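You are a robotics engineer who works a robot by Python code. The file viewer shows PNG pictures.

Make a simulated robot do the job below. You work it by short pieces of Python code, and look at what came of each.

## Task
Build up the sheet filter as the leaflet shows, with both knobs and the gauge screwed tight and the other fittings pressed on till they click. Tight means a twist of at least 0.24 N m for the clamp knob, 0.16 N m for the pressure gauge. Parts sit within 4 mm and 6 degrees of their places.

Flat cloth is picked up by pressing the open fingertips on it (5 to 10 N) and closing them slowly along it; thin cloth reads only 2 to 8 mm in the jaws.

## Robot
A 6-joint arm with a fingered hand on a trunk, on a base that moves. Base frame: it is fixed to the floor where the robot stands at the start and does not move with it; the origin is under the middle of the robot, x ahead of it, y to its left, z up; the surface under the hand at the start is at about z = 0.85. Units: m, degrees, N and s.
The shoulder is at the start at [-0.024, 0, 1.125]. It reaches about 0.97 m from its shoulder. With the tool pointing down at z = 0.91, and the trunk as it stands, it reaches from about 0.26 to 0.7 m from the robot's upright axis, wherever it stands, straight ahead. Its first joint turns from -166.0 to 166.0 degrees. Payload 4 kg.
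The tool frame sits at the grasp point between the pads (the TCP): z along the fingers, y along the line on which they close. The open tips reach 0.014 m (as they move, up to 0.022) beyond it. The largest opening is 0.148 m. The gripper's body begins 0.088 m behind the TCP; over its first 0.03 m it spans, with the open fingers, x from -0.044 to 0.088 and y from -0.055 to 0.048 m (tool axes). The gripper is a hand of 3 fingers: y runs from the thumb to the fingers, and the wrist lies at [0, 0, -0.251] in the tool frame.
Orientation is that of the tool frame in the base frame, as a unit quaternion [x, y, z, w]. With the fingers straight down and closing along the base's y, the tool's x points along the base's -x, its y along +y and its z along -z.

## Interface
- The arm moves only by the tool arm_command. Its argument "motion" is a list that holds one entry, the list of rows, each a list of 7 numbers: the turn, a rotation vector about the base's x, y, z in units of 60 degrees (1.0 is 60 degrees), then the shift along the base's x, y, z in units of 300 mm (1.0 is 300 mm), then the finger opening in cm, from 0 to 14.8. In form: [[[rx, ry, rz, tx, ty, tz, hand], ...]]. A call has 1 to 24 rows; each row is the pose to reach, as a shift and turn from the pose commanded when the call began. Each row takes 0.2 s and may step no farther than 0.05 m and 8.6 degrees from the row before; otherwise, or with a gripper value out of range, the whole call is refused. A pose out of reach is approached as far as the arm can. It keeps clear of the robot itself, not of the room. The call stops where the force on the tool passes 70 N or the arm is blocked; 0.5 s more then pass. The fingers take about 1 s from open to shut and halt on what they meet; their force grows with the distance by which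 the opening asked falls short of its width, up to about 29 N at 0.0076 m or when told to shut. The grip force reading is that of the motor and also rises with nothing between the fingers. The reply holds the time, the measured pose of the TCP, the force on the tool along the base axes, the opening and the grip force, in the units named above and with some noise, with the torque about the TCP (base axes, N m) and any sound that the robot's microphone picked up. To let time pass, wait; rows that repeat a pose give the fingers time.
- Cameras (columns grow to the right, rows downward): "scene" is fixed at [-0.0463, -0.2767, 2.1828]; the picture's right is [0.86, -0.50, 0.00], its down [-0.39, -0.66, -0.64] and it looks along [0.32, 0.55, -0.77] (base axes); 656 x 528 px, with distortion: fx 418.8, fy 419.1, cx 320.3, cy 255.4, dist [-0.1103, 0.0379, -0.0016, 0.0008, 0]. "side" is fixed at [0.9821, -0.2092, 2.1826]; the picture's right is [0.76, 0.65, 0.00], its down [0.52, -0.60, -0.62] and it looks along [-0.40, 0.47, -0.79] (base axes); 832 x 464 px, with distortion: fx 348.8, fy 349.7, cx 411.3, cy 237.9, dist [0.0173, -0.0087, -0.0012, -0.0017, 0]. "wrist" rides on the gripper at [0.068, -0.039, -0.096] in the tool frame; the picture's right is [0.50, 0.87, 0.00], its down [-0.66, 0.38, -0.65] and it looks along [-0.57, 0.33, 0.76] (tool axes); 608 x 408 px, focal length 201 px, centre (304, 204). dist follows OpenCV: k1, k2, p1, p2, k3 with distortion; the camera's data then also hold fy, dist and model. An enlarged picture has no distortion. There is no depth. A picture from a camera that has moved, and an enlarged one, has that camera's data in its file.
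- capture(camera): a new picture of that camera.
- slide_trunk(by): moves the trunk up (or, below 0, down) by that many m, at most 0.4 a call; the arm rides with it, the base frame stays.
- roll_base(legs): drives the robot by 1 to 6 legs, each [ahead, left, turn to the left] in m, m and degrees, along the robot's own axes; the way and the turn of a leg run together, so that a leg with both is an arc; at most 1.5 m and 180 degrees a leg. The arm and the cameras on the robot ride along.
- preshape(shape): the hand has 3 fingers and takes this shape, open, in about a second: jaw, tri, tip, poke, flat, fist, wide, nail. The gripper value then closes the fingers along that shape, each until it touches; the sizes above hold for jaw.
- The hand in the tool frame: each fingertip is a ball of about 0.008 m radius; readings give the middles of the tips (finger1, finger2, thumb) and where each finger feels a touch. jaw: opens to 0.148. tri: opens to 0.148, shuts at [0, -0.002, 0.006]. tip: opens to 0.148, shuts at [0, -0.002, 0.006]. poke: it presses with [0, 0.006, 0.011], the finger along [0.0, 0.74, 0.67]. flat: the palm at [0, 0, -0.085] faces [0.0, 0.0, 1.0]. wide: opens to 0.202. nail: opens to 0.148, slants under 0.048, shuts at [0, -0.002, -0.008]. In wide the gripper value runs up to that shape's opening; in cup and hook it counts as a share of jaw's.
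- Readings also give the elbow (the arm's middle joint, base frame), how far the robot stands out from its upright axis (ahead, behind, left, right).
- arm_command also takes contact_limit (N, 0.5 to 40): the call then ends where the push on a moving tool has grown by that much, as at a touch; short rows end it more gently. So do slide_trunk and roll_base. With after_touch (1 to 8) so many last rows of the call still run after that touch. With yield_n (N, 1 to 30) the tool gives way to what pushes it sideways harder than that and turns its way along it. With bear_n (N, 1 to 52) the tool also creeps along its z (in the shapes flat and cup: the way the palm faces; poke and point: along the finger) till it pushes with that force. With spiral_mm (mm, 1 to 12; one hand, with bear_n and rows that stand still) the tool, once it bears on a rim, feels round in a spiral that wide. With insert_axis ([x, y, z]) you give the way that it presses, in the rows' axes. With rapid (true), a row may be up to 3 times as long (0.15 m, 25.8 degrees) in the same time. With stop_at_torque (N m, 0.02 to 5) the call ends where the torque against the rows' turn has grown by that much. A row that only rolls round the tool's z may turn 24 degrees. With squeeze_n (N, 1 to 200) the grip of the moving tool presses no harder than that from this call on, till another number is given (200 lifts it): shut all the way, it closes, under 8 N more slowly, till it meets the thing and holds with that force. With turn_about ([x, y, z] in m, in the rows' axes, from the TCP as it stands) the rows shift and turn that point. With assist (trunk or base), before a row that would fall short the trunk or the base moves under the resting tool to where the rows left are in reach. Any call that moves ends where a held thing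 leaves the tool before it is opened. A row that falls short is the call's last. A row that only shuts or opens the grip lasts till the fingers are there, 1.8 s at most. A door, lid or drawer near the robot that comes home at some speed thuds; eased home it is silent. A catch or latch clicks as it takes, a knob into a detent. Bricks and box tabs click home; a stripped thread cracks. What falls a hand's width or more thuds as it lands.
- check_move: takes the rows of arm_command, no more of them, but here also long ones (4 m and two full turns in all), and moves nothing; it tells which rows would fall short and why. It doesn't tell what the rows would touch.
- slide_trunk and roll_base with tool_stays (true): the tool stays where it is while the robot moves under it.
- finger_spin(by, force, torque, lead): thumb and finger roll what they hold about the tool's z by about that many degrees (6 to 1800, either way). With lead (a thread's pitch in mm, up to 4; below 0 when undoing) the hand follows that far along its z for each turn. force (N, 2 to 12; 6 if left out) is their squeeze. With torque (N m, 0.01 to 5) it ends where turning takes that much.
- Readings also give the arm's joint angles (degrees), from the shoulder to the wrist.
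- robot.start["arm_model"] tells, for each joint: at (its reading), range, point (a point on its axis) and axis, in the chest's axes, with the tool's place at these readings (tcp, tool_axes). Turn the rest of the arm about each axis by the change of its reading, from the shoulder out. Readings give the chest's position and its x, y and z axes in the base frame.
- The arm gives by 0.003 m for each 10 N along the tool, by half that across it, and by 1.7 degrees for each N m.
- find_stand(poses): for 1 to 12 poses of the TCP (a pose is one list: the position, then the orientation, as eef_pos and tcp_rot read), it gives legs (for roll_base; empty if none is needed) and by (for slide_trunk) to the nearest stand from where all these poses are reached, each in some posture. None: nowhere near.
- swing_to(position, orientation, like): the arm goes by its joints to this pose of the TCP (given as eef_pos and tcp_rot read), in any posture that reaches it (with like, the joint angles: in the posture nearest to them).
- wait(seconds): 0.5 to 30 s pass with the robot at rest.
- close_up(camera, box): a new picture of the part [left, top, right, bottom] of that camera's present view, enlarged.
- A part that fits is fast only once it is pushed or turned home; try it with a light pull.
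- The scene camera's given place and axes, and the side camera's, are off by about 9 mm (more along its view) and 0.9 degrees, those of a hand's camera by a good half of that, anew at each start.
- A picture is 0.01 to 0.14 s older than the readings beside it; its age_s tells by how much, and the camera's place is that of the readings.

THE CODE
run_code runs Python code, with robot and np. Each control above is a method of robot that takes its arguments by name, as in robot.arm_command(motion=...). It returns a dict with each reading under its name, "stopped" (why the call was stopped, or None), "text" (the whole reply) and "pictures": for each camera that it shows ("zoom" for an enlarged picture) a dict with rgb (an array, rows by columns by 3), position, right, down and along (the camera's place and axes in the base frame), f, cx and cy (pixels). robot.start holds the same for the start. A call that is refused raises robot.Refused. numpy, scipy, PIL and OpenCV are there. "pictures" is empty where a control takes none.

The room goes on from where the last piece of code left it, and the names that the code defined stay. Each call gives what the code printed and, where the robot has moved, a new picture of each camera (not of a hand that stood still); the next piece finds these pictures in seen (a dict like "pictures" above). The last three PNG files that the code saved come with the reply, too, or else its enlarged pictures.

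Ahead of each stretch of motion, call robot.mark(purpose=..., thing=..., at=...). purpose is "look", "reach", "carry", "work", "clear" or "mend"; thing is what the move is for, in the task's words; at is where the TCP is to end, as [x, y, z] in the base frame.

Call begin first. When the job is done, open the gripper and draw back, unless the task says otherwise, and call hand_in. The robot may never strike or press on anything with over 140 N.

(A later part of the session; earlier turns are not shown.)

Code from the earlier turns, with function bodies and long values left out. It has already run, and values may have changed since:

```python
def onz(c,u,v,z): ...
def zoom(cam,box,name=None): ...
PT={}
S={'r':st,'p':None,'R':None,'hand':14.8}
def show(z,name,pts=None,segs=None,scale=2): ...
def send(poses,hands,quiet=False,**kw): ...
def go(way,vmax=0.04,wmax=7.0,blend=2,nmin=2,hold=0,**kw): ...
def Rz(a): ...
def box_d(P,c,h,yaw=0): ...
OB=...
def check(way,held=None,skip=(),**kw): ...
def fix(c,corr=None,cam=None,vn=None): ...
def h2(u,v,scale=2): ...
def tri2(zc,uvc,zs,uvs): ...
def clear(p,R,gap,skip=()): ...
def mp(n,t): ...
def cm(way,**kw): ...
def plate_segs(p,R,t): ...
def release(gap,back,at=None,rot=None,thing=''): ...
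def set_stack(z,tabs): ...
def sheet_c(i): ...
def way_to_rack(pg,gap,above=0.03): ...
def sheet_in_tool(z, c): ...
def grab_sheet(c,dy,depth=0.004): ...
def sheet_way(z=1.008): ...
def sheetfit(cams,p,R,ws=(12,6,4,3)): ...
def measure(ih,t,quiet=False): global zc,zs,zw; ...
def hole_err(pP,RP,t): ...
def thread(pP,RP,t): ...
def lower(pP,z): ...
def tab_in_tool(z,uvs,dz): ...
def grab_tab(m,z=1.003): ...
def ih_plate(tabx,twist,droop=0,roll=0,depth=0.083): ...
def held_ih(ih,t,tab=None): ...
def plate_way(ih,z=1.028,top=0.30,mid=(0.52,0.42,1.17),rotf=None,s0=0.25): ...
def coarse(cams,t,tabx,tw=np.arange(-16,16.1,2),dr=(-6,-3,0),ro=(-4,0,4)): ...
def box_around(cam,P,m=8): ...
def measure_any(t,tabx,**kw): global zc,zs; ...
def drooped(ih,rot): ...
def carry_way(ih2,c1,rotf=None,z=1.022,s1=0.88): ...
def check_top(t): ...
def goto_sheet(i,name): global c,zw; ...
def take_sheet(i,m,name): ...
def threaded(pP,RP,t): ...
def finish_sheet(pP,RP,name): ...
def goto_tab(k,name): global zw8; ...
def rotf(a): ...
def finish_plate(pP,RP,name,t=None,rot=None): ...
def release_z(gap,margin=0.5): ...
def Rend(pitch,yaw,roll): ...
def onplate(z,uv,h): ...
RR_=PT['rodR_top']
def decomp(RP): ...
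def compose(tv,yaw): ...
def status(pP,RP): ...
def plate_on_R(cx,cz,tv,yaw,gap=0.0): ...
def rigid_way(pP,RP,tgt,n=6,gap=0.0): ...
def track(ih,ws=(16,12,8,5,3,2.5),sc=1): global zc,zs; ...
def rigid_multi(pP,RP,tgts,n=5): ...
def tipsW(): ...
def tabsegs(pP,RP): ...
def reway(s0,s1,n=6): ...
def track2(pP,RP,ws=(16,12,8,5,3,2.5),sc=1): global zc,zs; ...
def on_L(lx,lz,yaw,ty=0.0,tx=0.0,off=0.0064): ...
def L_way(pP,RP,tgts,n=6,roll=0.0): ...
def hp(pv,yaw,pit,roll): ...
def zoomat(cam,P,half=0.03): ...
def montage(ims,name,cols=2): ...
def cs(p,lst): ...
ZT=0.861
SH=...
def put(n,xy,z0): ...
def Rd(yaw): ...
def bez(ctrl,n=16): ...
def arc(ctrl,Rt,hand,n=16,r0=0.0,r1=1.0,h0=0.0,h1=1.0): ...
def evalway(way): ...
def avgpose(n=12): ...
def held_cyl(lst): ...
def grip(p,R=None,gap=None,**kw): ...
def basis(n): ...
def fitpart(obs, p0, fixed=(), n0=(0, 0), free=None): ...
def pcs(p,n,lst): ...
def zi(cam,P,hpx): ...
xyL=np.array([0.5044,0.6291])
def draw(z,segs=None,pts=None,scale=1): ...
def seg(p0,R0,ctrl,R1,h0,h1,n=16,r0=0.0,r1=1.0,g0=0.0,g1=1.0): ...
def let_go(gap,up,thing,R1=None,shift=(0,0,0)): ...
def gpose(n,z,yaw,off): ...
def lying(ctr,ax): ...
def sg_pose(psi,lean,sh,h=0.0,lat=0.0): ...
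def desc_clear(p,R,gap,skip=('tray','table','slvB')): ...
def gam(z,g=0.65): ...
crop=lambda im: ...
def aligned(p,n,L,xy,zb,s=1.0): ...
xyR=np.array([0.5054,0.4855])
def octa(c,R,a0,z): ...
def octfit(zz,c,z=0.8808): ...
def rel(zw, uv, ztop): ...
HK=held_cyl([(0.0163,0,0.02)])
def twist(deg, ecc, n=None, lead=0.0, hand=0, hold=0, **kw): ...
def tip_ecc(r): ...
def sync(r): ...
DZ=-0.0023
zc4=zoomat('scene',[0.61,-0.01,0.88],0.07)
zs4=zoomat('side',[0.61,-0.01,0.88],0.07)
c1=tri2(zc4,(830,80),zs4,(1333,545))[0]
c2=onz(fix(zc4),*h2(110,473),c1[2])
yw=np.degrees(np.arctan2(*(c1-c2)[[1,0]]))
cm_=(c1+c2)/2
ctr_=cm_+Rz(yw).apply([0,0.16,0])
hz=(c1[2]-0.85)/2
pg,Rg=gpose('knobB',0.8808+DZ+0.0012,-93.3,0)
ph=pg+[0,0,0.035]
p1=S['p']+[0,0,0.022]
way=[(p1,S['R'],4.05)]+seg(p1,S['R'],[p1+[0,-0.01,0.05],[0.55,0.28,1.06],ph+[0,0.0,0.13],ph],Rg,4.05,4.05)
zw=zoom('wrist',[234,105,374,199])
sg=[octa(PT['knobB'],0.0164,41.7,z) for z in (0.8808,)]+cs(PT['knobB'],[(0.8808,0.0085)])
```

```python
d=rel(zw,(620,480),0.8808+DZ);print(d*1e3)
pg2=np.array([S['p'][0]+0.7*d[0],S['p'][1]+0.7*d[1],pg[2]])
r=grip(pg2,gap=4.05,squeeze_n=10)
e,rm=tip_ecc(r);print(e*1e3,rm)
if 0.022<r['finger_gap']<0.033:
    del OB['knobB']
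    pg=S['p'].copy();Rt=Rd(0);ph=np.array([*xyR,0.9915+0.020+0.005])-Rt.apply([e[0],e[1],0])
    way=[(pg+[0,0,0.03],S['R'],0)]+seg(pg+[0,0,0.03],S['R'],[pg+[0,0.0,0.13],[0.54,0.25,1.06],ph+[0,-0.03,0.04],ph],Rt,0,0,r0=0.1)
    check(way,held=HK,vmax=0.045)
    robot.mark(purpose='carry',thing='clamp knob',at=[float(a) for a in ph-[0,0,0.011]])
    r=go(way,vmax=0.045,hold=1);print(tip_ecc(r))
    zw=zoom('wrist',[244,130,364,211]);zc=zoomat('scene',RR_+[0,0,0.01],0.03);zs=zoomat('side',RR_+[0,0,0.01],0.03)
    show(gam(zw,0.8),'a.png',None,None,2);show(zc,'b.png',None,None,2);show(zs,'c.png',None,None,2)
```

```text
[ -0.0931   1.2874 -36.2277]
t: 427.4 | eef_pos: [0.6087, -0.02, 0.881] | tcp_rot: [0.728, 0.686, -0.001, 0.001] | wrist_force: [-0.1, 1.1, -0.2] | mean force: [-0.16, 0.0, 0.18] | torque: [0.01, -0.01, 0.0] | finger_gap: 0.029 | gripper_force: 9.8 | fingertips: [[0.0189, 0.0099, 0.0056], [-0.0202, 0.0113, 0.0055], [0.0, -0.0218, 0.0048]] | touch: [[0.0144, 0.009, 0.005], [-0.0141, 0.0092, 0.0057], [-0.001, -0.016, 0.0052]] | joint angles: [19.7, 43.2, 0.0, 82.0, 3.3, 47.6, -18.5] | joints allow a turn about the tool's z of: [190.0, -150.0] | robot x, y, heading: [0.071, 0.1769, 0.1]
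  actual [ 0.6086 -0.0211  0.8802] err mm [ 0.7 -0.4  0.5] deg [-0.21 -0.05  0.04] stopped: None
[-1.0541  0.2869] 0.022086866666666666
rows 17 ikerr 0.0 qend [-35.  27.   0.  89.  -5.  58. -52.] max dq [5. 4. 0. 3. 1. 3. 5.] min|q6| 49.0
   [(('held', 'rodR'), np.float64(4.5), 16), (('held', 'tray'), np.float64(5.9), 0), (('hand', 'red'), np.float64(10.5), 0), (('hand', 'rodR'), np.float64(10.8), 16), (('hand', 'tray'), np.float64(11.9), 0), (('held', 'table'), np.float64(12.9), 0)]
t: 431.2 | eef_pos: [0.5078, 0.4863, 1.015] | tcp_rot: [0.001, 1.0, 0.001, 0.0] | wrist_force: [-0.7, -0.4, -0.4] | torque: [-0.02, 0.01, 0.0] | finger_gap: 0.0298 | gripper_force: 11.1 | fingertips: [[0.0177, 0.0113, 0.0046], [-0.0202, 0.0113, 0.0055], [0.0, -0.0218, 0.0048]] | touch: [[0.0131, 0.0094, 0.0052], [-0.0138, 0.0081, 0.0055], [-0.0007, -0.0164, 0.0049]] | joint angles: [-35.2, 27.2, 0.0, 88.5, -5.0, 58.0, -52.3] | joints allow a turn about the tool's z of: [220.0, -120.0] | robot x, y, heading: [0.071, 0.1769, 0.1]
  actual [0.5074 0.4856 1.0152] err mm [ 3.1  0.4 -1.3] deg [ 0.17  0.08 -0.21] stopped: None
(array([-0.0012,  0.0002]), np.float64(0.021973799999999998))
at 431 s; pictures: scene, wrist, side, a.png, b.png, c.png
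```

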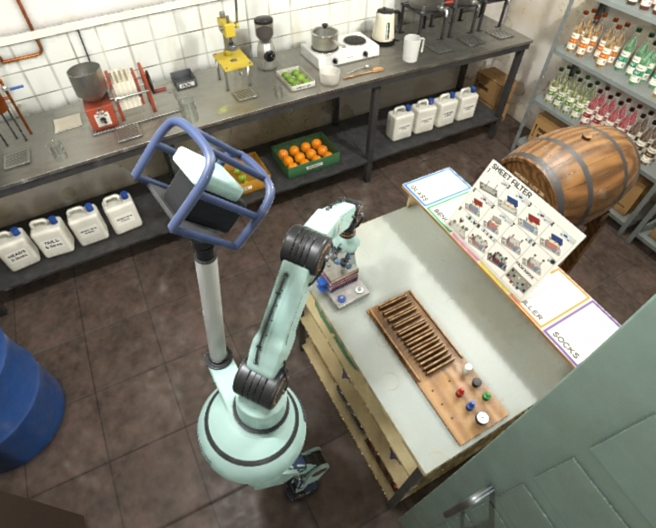

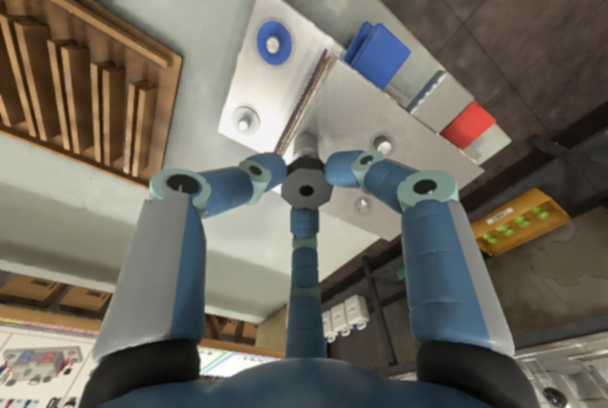

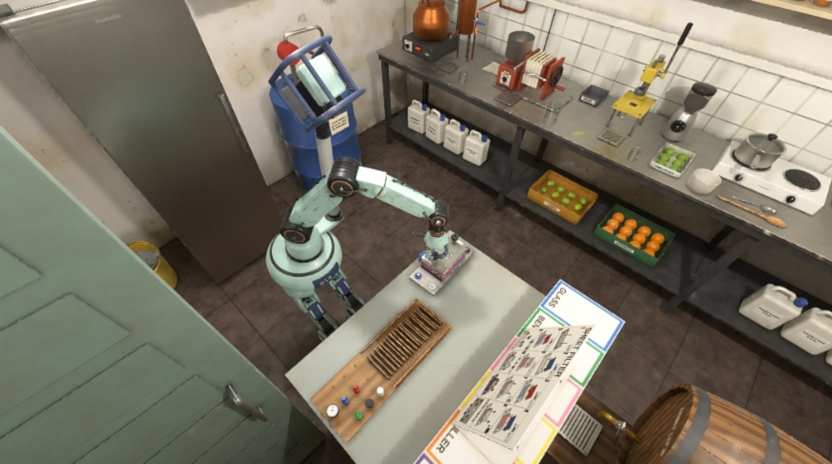

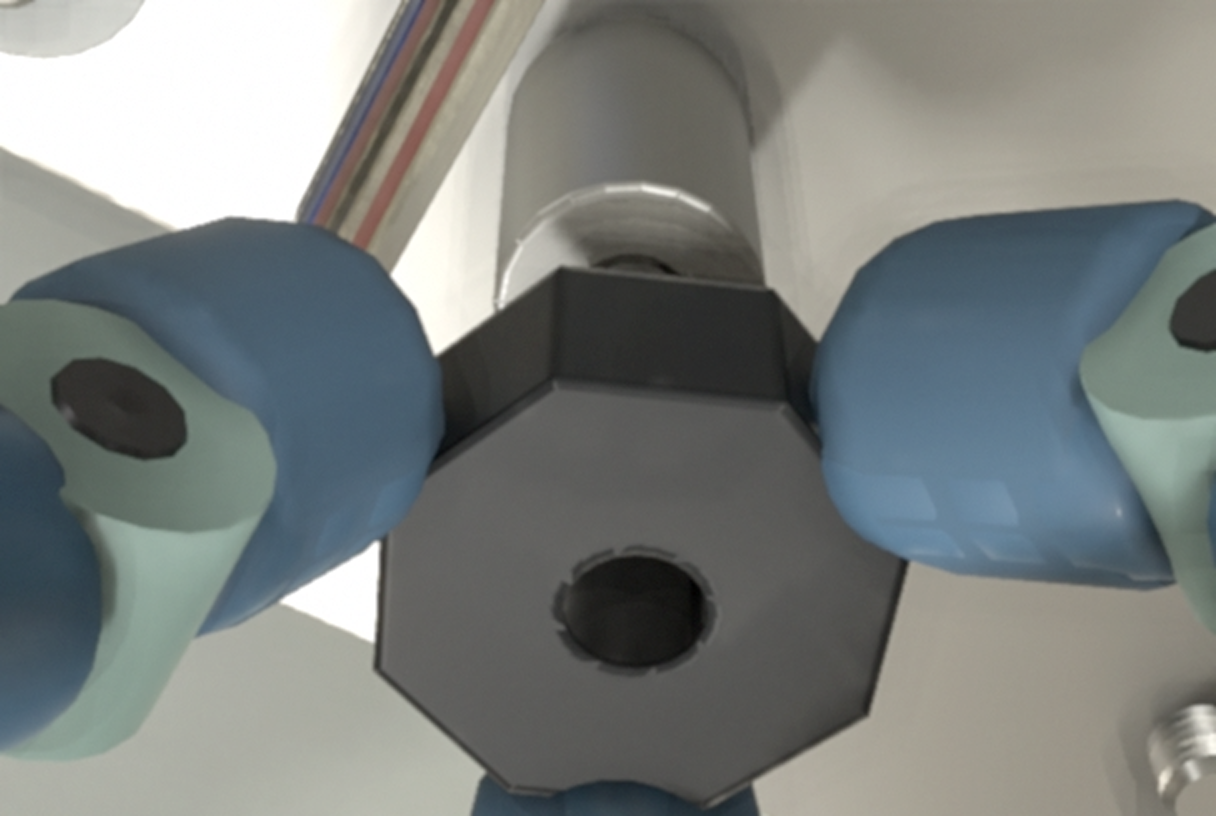

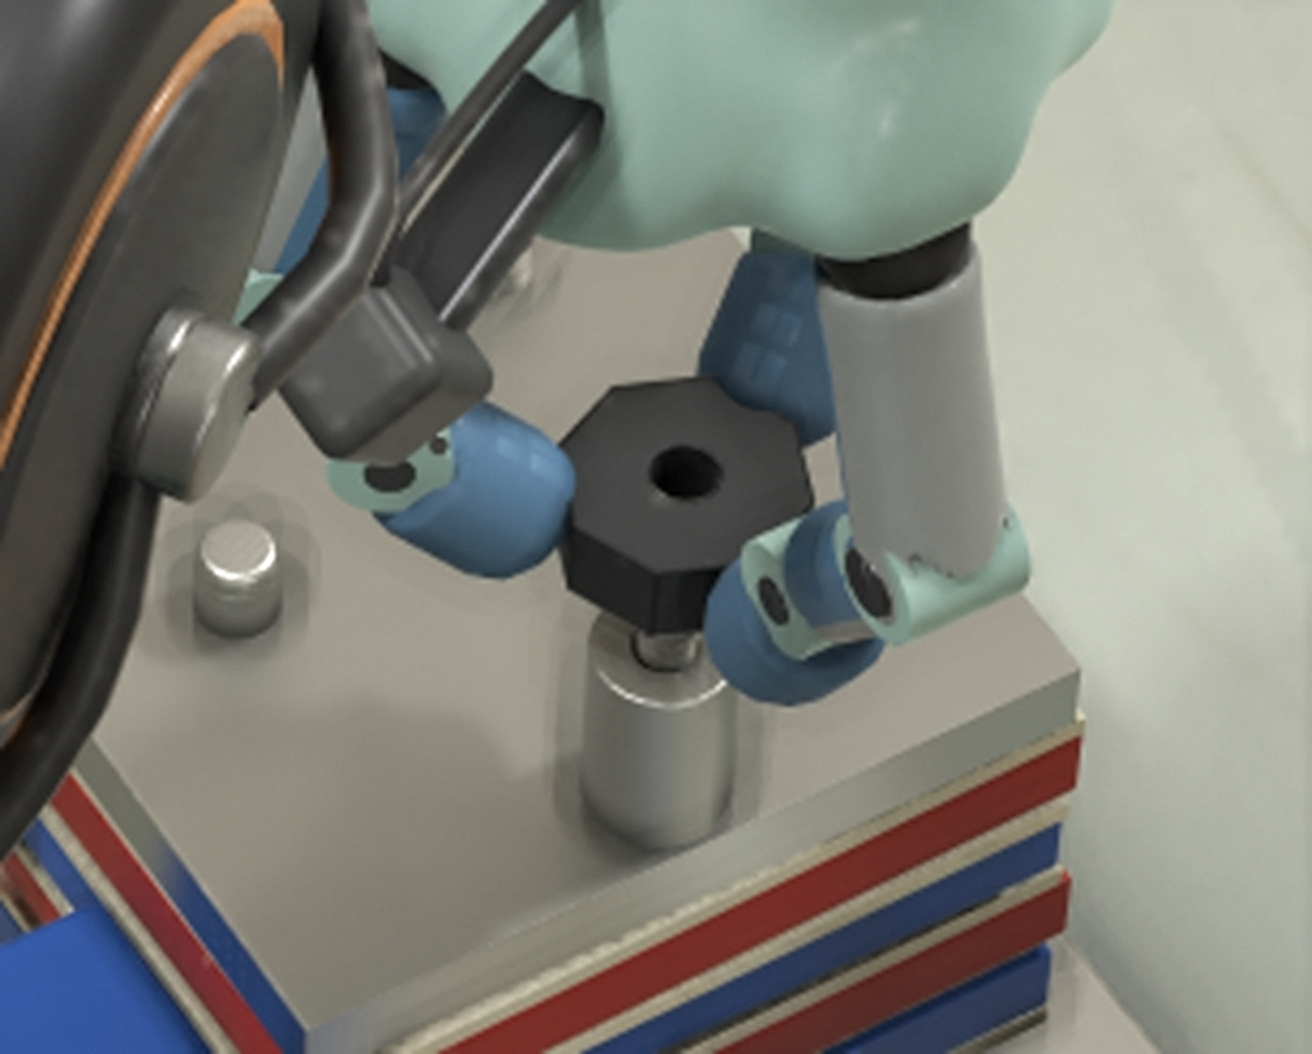

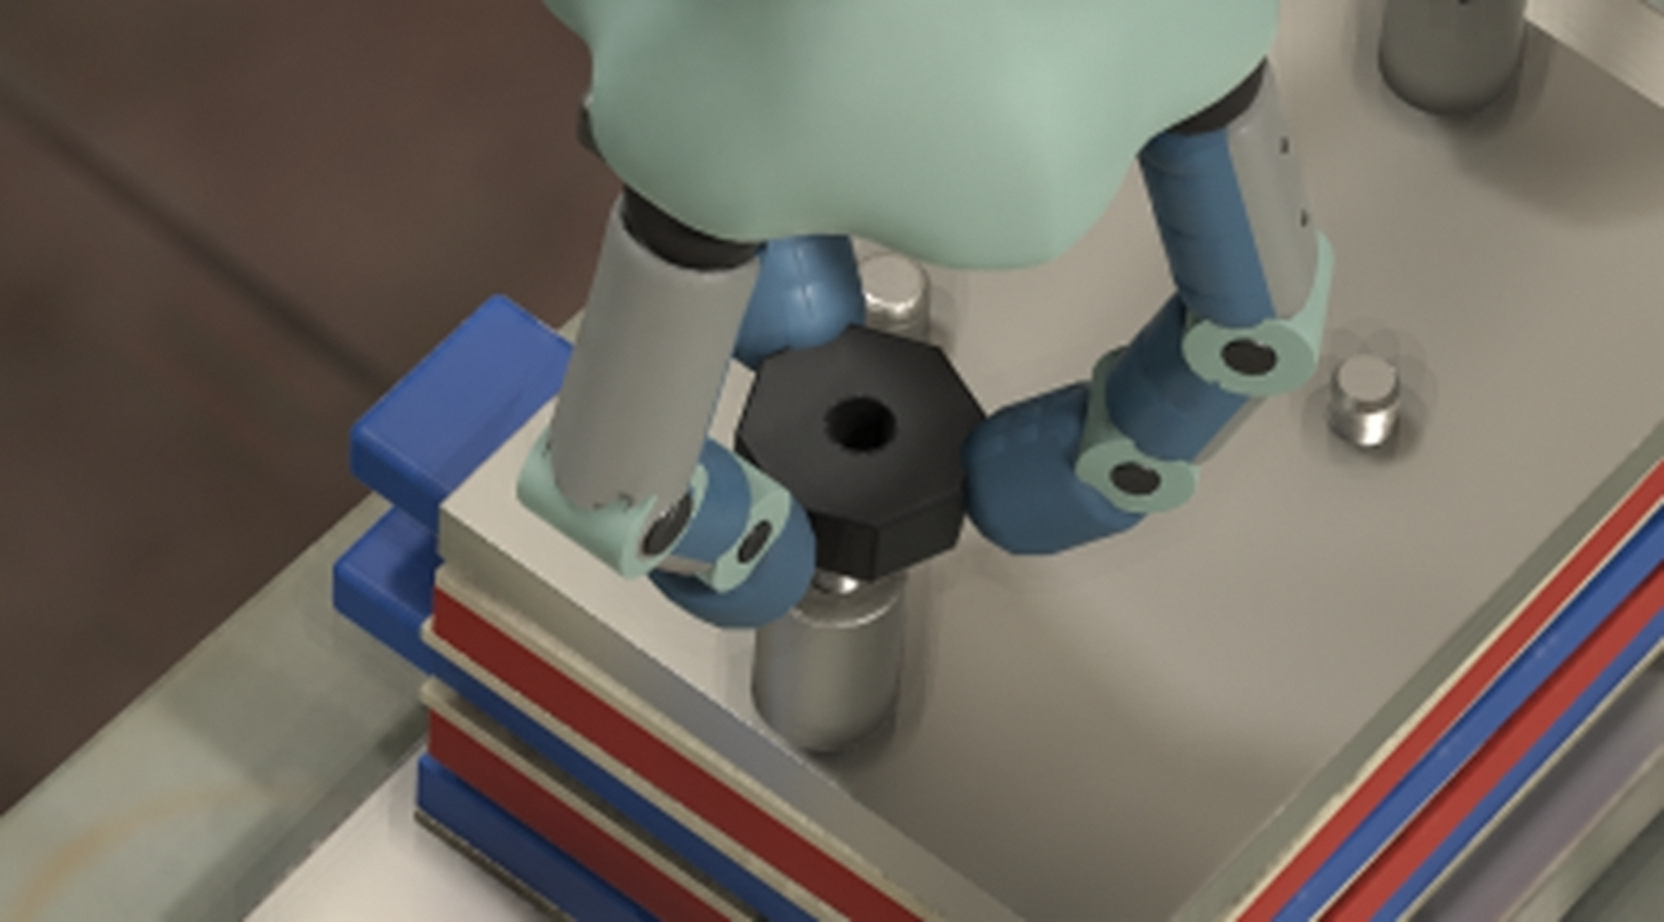

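```python
obs=[(zw,'pt',0.0003,0,[(636,611)]),(zc,'pt',0.0003,0,[(686,473)]),(zs,'pt',0.0003,0,[(859,423)]),
     (zw,'circ',0.0003,0.0163,[(555,380),(785,402),(868,714),(375,667),(510,793)]),(zw,'circ',0.0138,0.0163,[(560,266),(770,288)]),
     (zs,'circ',0.0003,0.0163,[(855,323),(940,347),(875,527),(735,437)]),(zc,'circ',0.0003,0.0163,[(612,386),(657,573),(812,505)])]
fx=[(zw,'circ',[*xyR,0.9803],0.01,[(635,184),(497,295),(763,280)])]
p,n,sl=fitpart(obs,S['p'].copy(),fx);print('bottom',p-n*0.02,xyR,tri2(zc,(686,473),zs,(859,423)))
n=np.array([n[0]*0.6,n[1]*0.6,1]);n/=np.linalg.norm(n)
if np.linalg.norm((p-n*0.02)[:2]-xyR)<0.004:
    a1=aligned(p,n,0.02,xyR+[0.0002,0],0.993)
    poses=[a1]+[(a1[0]-[0,0,d],a1[1]) for d in (0.001,0.0025,0.0045,0.0065,0.008,0.009,0.010,0.011,0.012)]
    robot.mark(purpose='carry',thing='clamp knob',at=[float(a) for a in a1[0]-[0,0,0.009]])
    r=send(poses,[0]*len(poses),contact_limit=3)
    zc=zoomat('scene',RR_+[0,0,0.01],0.03);zs=zoomat('side',RR_+[0,0,0.01],0.03)
    sg=cs(xyR,[(1.0038,0.0085)])
    montage([draw(zc,sg),draw(zs,sg)],'a.png')
```

```text
top [0.5066 0.4856 1.0143] lean deg (toward x,y) [-0.5 -2.4] slack [ 0.5 -0.5 -1.6] sd [0.13 0.18 0.26] [0.7 0.8]
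  res [1.1, 0.8, 0.2, 1.1, 0.5, 1.2, 1.6, 2.9]
bottom [0.5067 0.4864 0.9943] [0.5054 0.4855] (array([0.5067, 0.4854, 1.0142]), [np.float64(5.295842475899624e-05), np.float64(5.295842475899266e-05)])
t: 433.7 | eef_pos: [0.5062, 0.4858, 1.0046] | tcp_rot: [0.001, 1.0, -0.01, -0.002] | wrist_force: [1.4, 0.3, 0.3] | torque: [0.03, -0.08, -0.02] | finger_gap: 0.03 | gripper_force: 10.4 | fingertips: [[0.0177, 0.0113, 0.0046], [-0.0202, 0.0113, 0.0055], [0.0, -0.0218, 0.0048]] | touch: [[0.0127, 0.0093, 0.0049], [-0.0137, 0.0088, 0.0063], [-0.0001, -0.0158, 0.0045]] | joint angles: [-35.6, 28.4, 0.0, 88.4, -6.2, 58.1, -51.0] | joints allow a turn about the tool's z of: [220.0, -120.0] | robot x, y, heading: [0.071, 0.1769, 0.1] | stopped in row 10: the force on the tool changed by as much as was asked; the commanded pose now lies on the row's line, as far along as the tool got
  actual [0.506  0.4864 1.0044] err mm [2.7 1.2 1.1] deg [ 0.14  0.03 -0.23] stopped: stopped in row 10: the force on the tool changed by as much as was asked; the commanded pose now lies on the row's line, as far along as the tool got
at 434 s; pictures: scene, wrist, side, a.png
```

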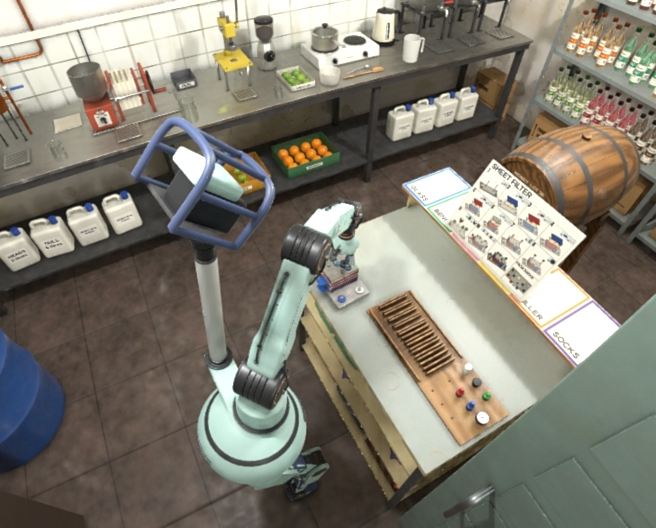

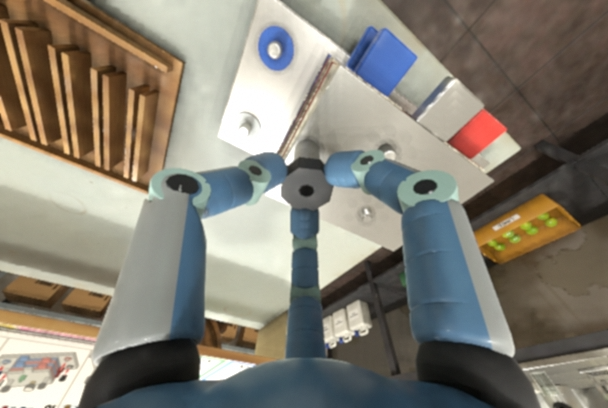

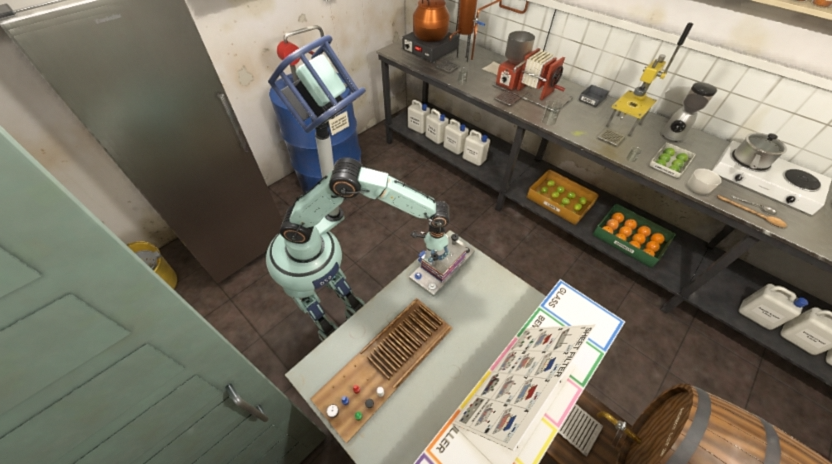

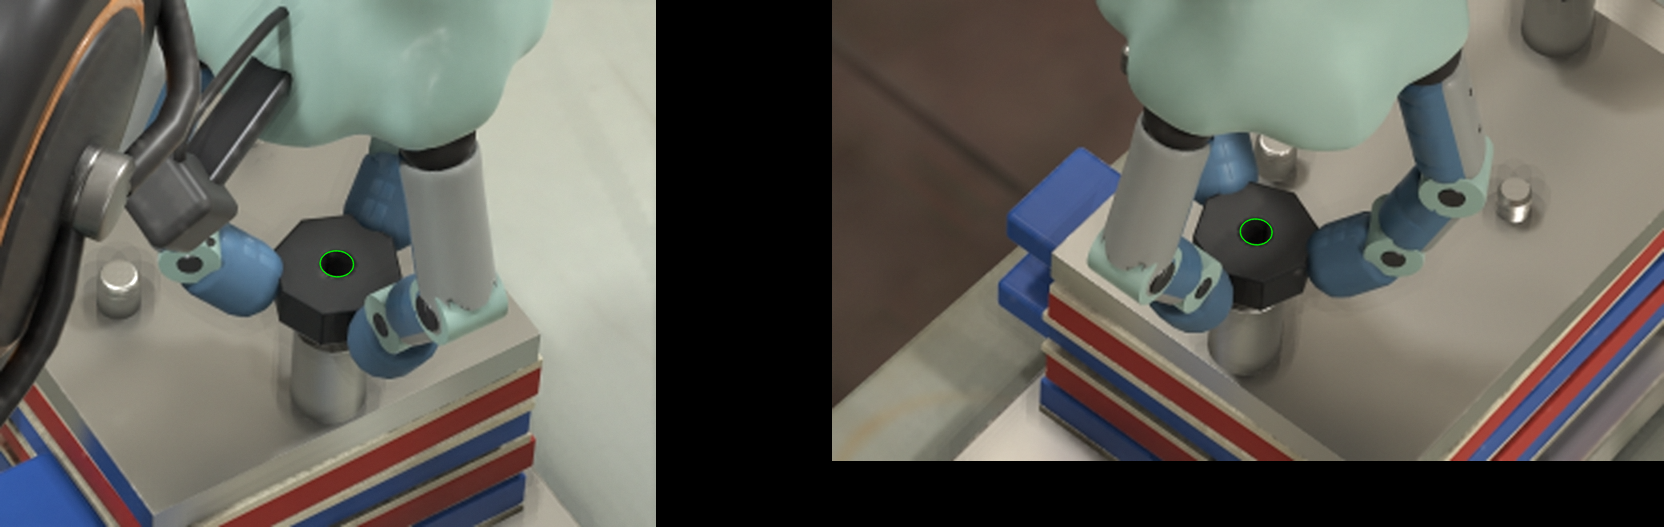

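```python
robot.mark(purpose='work',thing='clamp knob',at=[float(xyR[0]),float(xyR[1]),0.999])
r=robot.finger_spin(by=1800,lead=1.25,torque=0.33,force=8);print(r['text']);sync(r);S['hand']=r['finger_gap']*100
zw=zoom('wrist',[244,130,364,211]);zc=zoomat('scene',RR_+[0,0,0.01],0.03);zs=zoomat('side',RR_+[0,0,0.01],0.03)
sg=cs(xyR,[(1.0038,0.0085),(0.999,0.0085)])
montage([draw(zc,sg),draw(zs,sg),draw(gam(zw))],'a.png')
```

```text
t: 494.1
eef_pos: [0.5083, 0.4866, 0.9999]
tcp_rot: [0.984, -0.18, 0.0, 0.006]
wrist_force: [-0.4, 0.2, -0.1]
mean force: [-0.05, 0.03, -0.24]
torque: [-0.04, -0.01, 0.0]
finger_gap: 0.0391
gripper_force: 0.2
shape: tip
fingertips: [[0.0237, 0.0141, 0.0058], [-0.0236, 0.0142, 0.0062], [0.0, -0.0281, 0.0059]]
joint angles: [-35.4, 28.8, 0.0, 88.7, -5.9, 57.0, 149.1]
elbow: [0.2623, 0.2982, 1.4116]
trunk travel left (down, up): [-0.275, 0.042]
robot x, y, heading: [0.071, 0.1769, 0.1]
stands out: [0.54, 0.278, 0.378, 0.26]
chest position: [0.0194, 0.1792, 1.1301]
chest axes: [[0.9912, 0.0, -0.1322], [0.0, 1.0, 0.0], [0.1322, 0.0, 0.9912]]
fingers rolled: 1100.0
strokes: 7
at 494 s; pictures: scene, wrist, side, a.png
```

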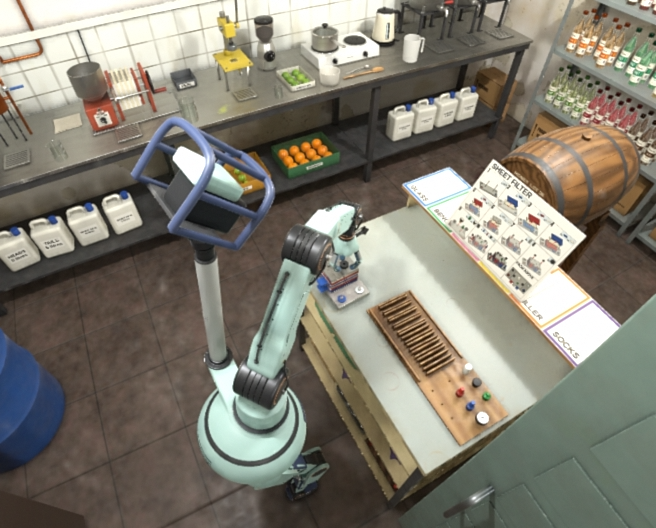

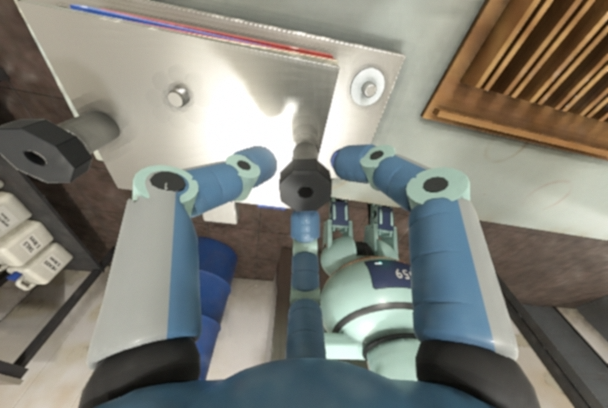

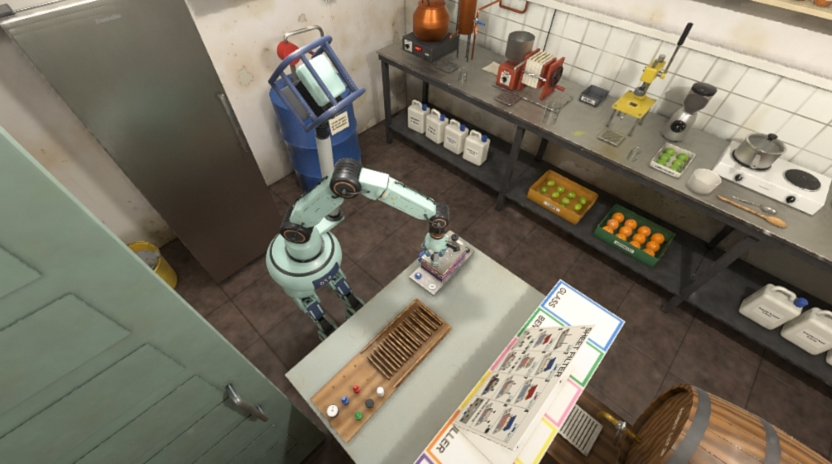

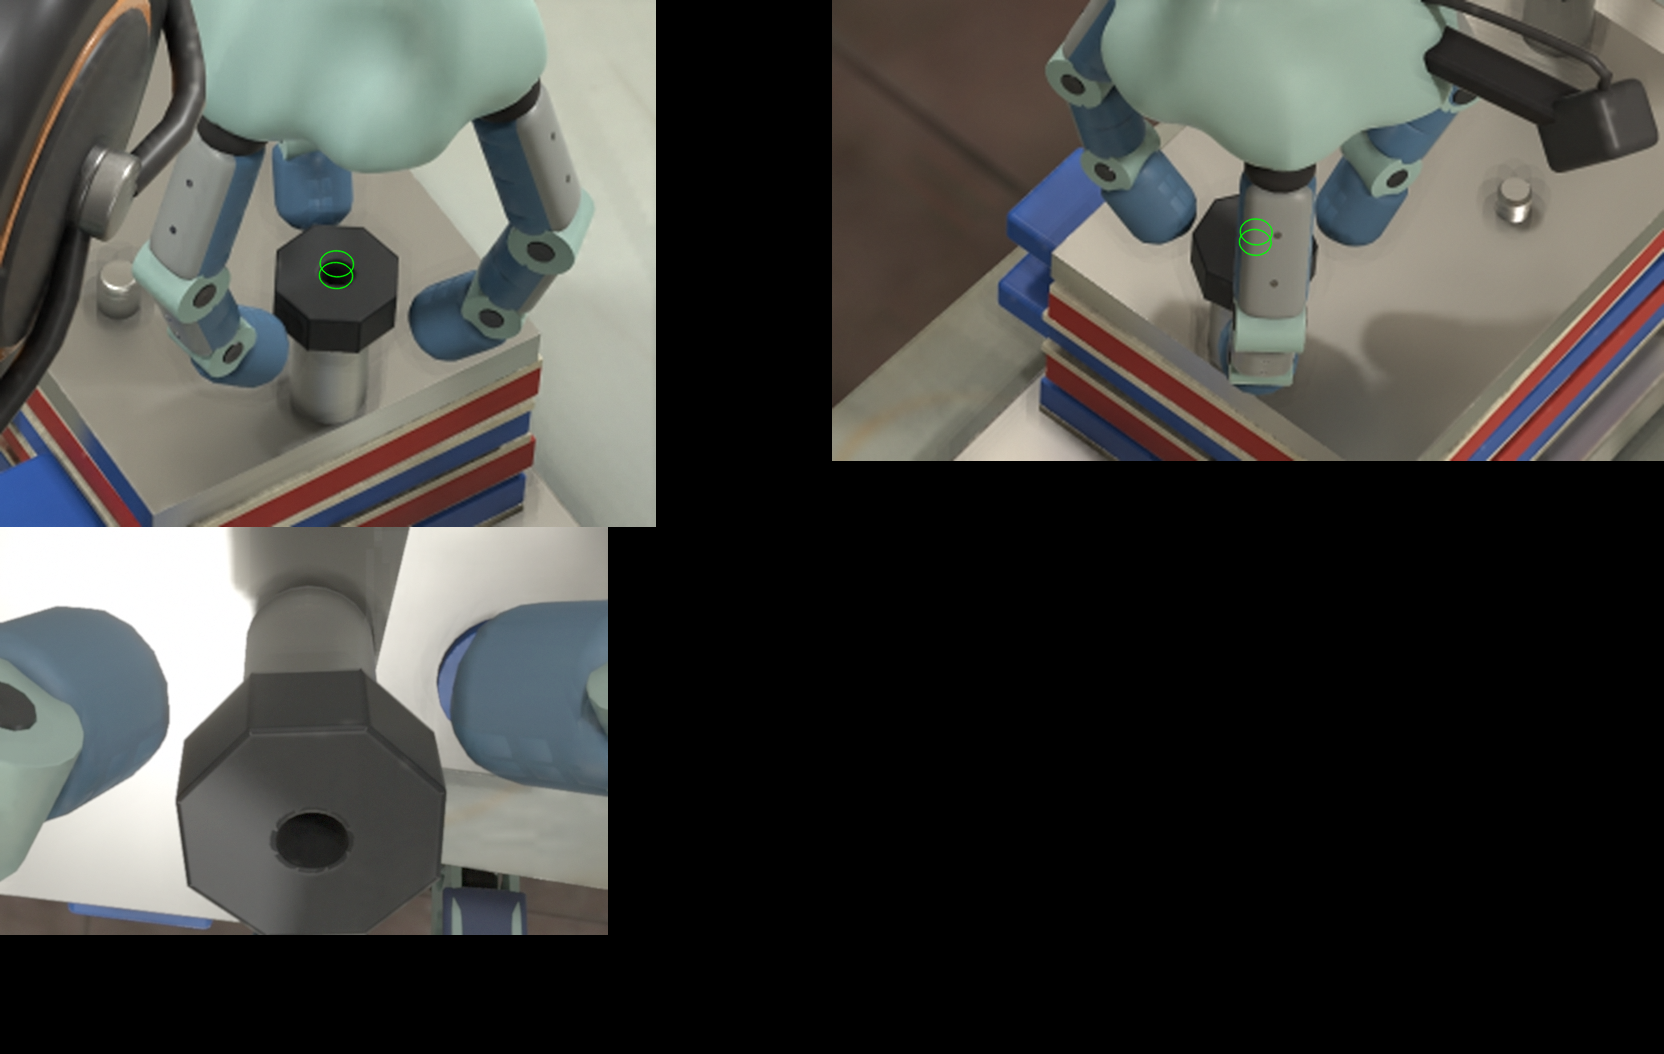

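```python
zl=zoom('wrist',[0,95,135,186]);show(gam(zl,0.7),'b.png',None,cs(xyL,[(0.9803,0.02)]),2)
r=robot.finger_spin(by=1800,lead=1.25,torque=0.33,force=8);print(r['text']);sync(r);S['hand']=r['finger_gap']*100
zw=zoom('wrist',[244,130,364,211]);zc=zoomat('scene',RR_+[0,0,0.01],0.03);zs=zoomat('side',RR_+[0,0,0.01],0.03)
sg=cs(xyR,[(0.999,0.0085)])
montage([draw(zc,sg),draw(zs,sg),draw(gam(zw))],'a.png')
```

```text
t: 548.4
eef_pos: [0.5038, 0.4858, 0.9966]
tcp_rot: [0.962, 0.274, -0.011, 0.007]
wrist_force: [0.7, -0.4, 1.2]
mean force: [-0.07, 0.17, -0.09]
torque: [0.01, 0.02, 0.0]
finger_gap: 0.0393
gripper_force: 0.1
shape: tip
fingertips: [[0.0237, 0.0141, 0.0058], [-0.0236, 0.0142, 0.0062], [0.0, -0.0281, 0.0059]]
joint angles: [-35.4, 29.0, 0.0, 88.9, -5.6, 57.4, 96.4]
elbow: [0.2636, 0.3038, 1.4072]
trunk travel left (down, up): [-0.275, 0.042]
robot x, y, heading: [0.071, 0.1769, 0.1]
stands out: [0.498, 0.278, 0.407, 0.26]
chest position: [0.0194, 0.1792, 1.1301]
chest axes: [[0.9912, 0.0, -0.1322], [0.0, 1.0, 0.0], [0.1322, 0.0, 0.9912]]
fingers rolled: 480.0
strokes: 6
stopped: the twist at the wrist rose to the torque asked for
at 548 s; pictures: scene, wrist, side, b.png, a.png
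```

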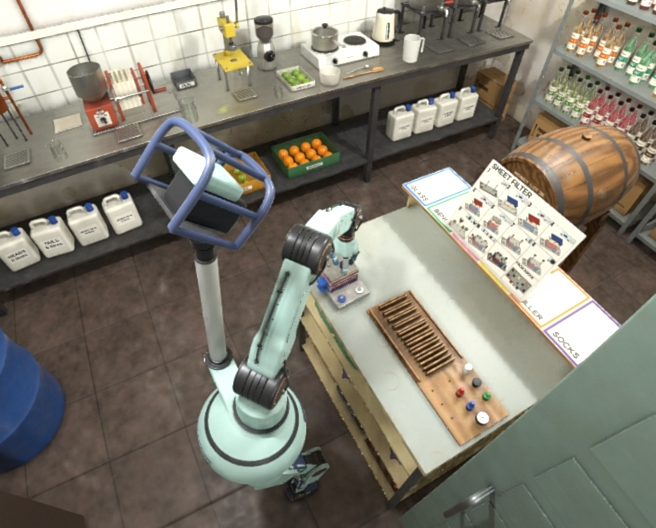

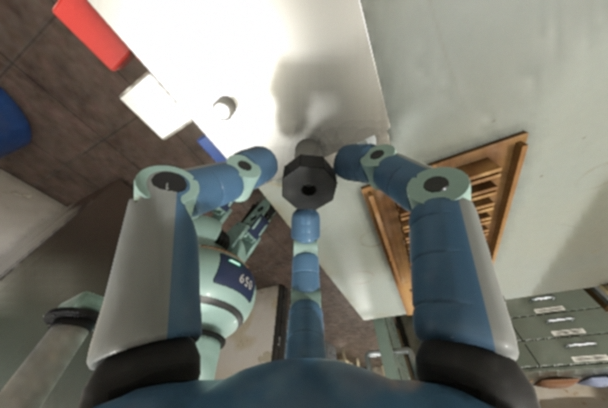

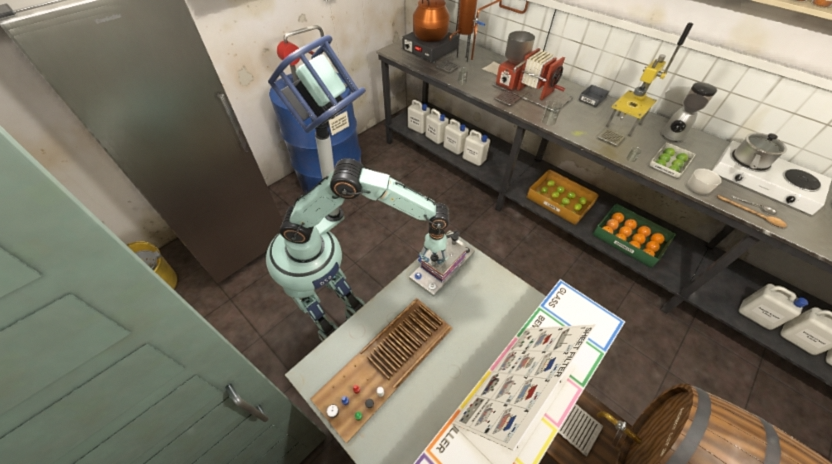

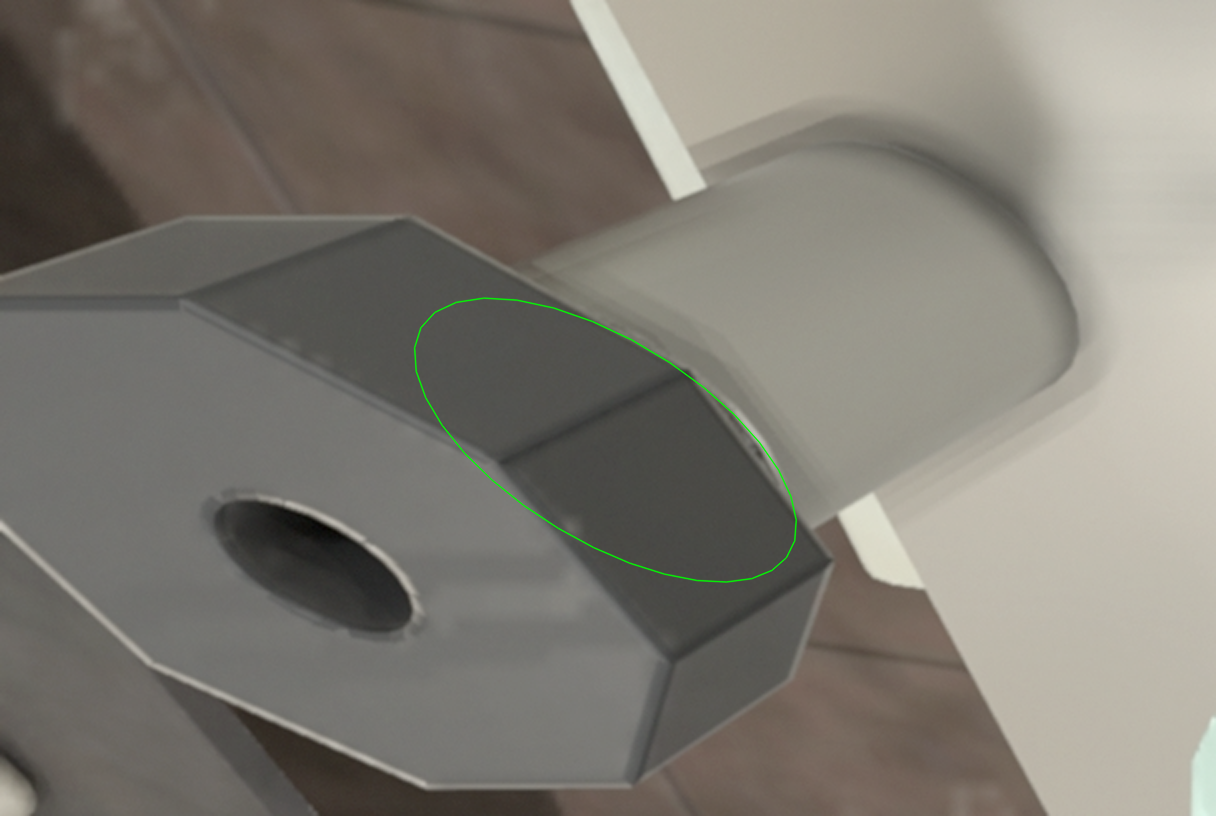

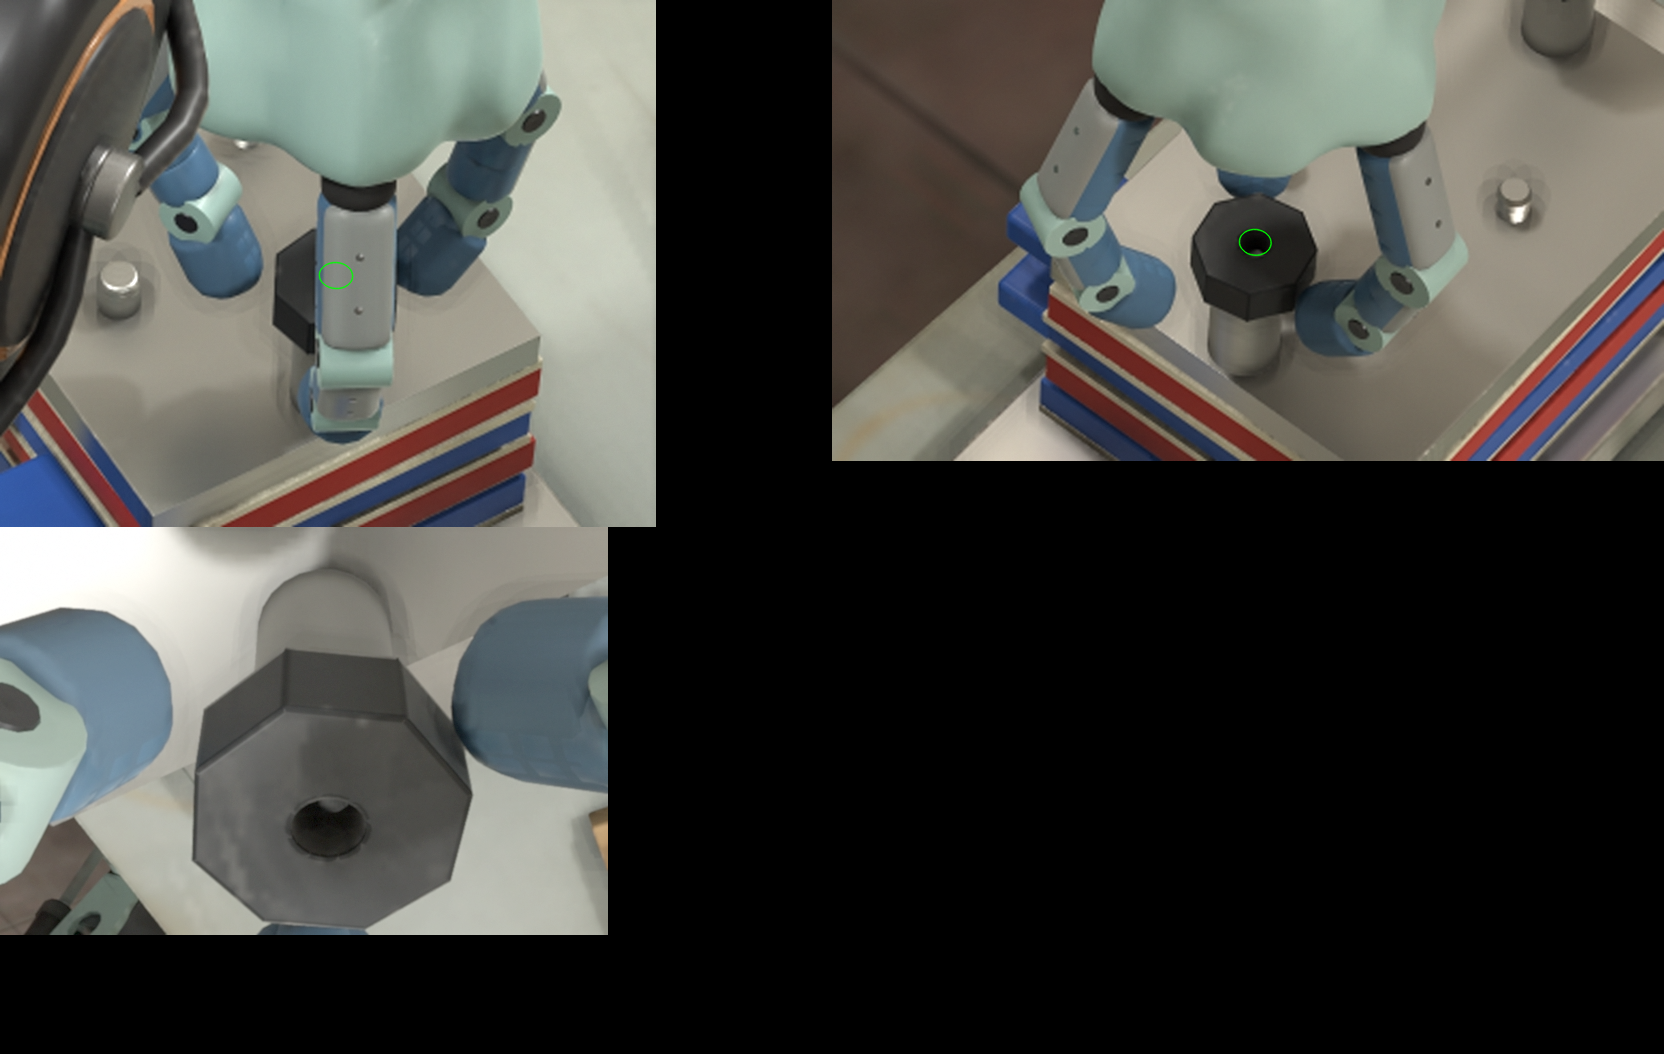

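```python
put('knobB',xyR,0.9795)
a=zoomat('scene',[0.64,-0.10,0.88],0.09);b=zoomat('side',[0.64,-0.10,0.88],0.09)
c=zoomat('scene',[0.505,0.555,0.93],0.17);d=zoomat('side',[0.505,0.555,0.93],0.17)
montage([draw(z) for z in (a,b,c,d)],'m.png')
```

```text
at 548 s; pictures: m.png
```

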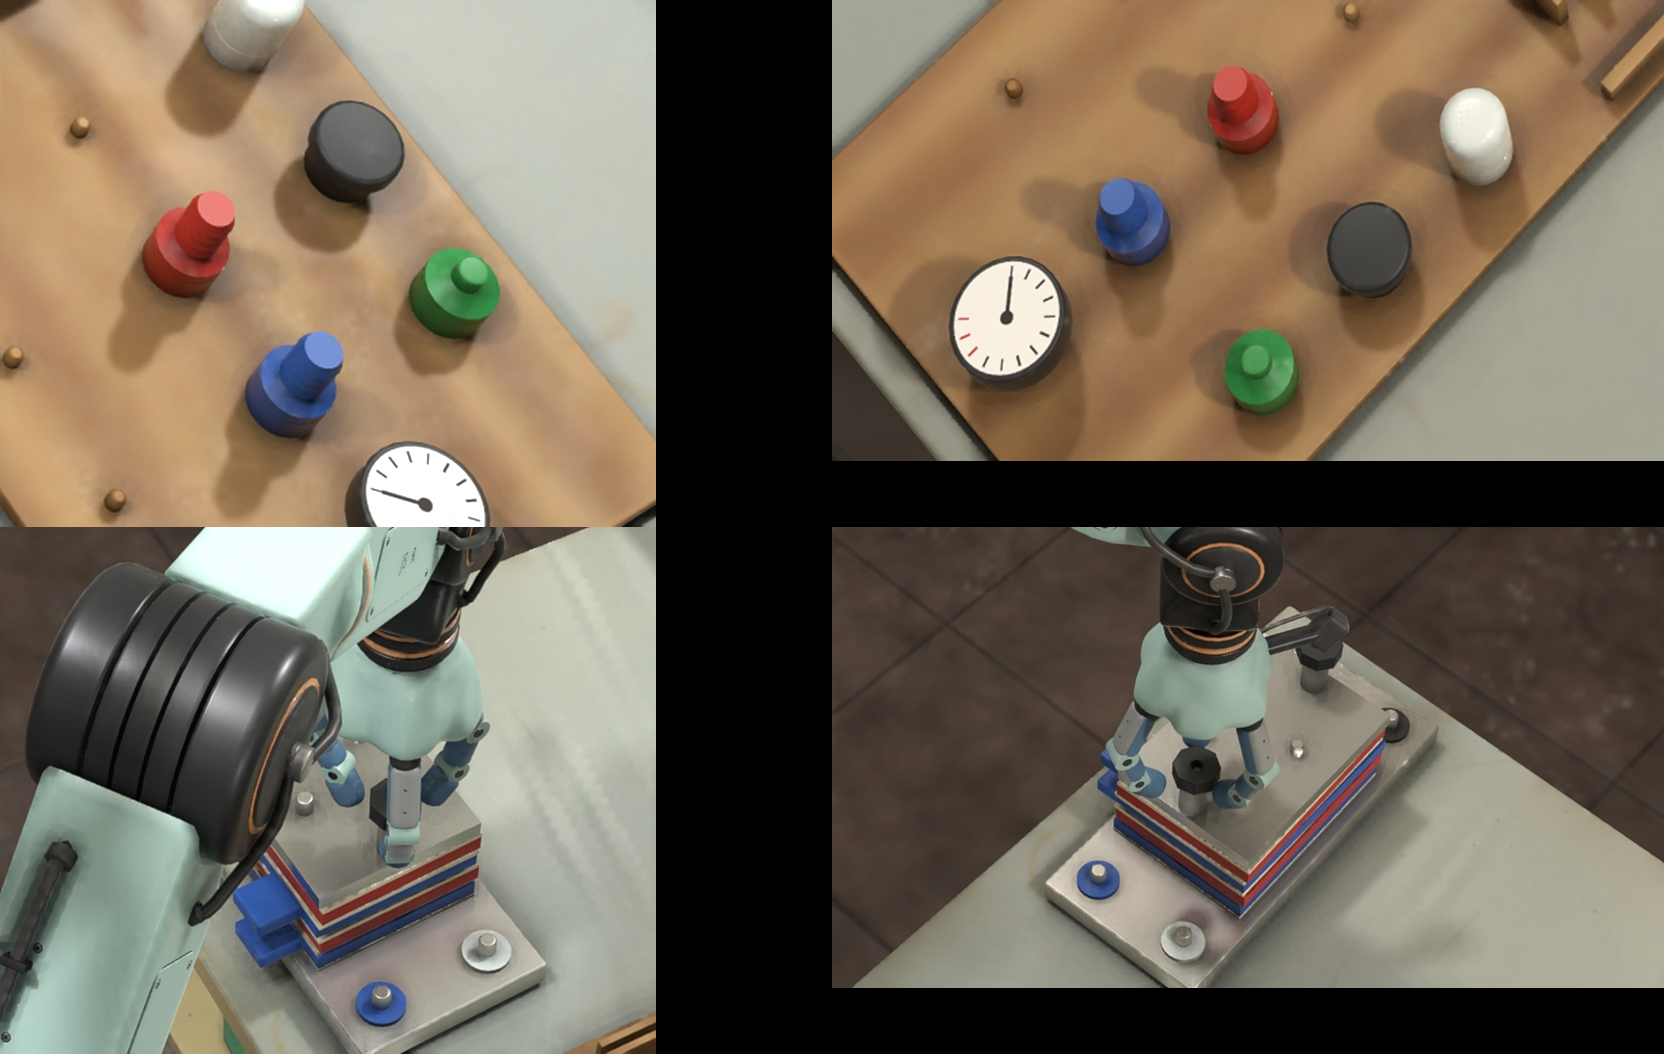

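```python
DZ=-0.0023
yawG=-15
pg,Rg=gpose('green',0.8790+DZ,yawG,0)
print(pg,clear(pg,Rg,4.0,skip=('green',)))
for yw in (-30,-20,-15,-10,0):
    print(yw,desc_clear(np.array([*PT['green_stud'][:2],0.9685]),Rd(yw),3.4,skip=('green_stud','stack','table','tray')))
p0=S['p'].copy();R0=S['R']
p1=p0+[0,0,0.03]
ph=pg+[0,0,0.035]
way=[(p1,R0,4.3)]+seg(p1,R0,[p1+[0.0,-0.02,0.08],[0.56,0.25,1.13],ph+[0,0.03,0.15],ph],Rg,4.3,4.0,r0=0.03,r1=0.92)
check(way,vmax=0.045,wmax=7.5);cm(way,vmax=0.045,wmax=7.5)
```

```text
[ 0.6733 -0.1274  0.8767] [(1.7, 'tray'), (8.7, 'table'), (14.5, 'black')]
-30 (12.2, 'tabE')
-20 (9.4, 'tabE')
-15 (8.3, 'tabE')
-10 (7.4, 'tabE')
0 (5.1, 'knobB')
rows 21 ikerr 0.0 qend [  27.   59.    0.   44.    4.   70. -103.] max dq [ 5.  6.  0.  6.  1.  3. 13.] min|q6| 59.0
   [(('hand', 'knobB'), np.float64(0.8), 0), (('hand', 'rodR'), np.float64(14.3), 0), (('hand', 'slvB'), np.float64(14.4), 0), (('hand', 'green'), np.float64(20.4), 20), (('hand', 'black'), np.float64(24.6), 20), (('hand', 'red'), np.float64(33.5), 20)]
every row is in reach
at 548 s; pictures: scene, wrist, side
```

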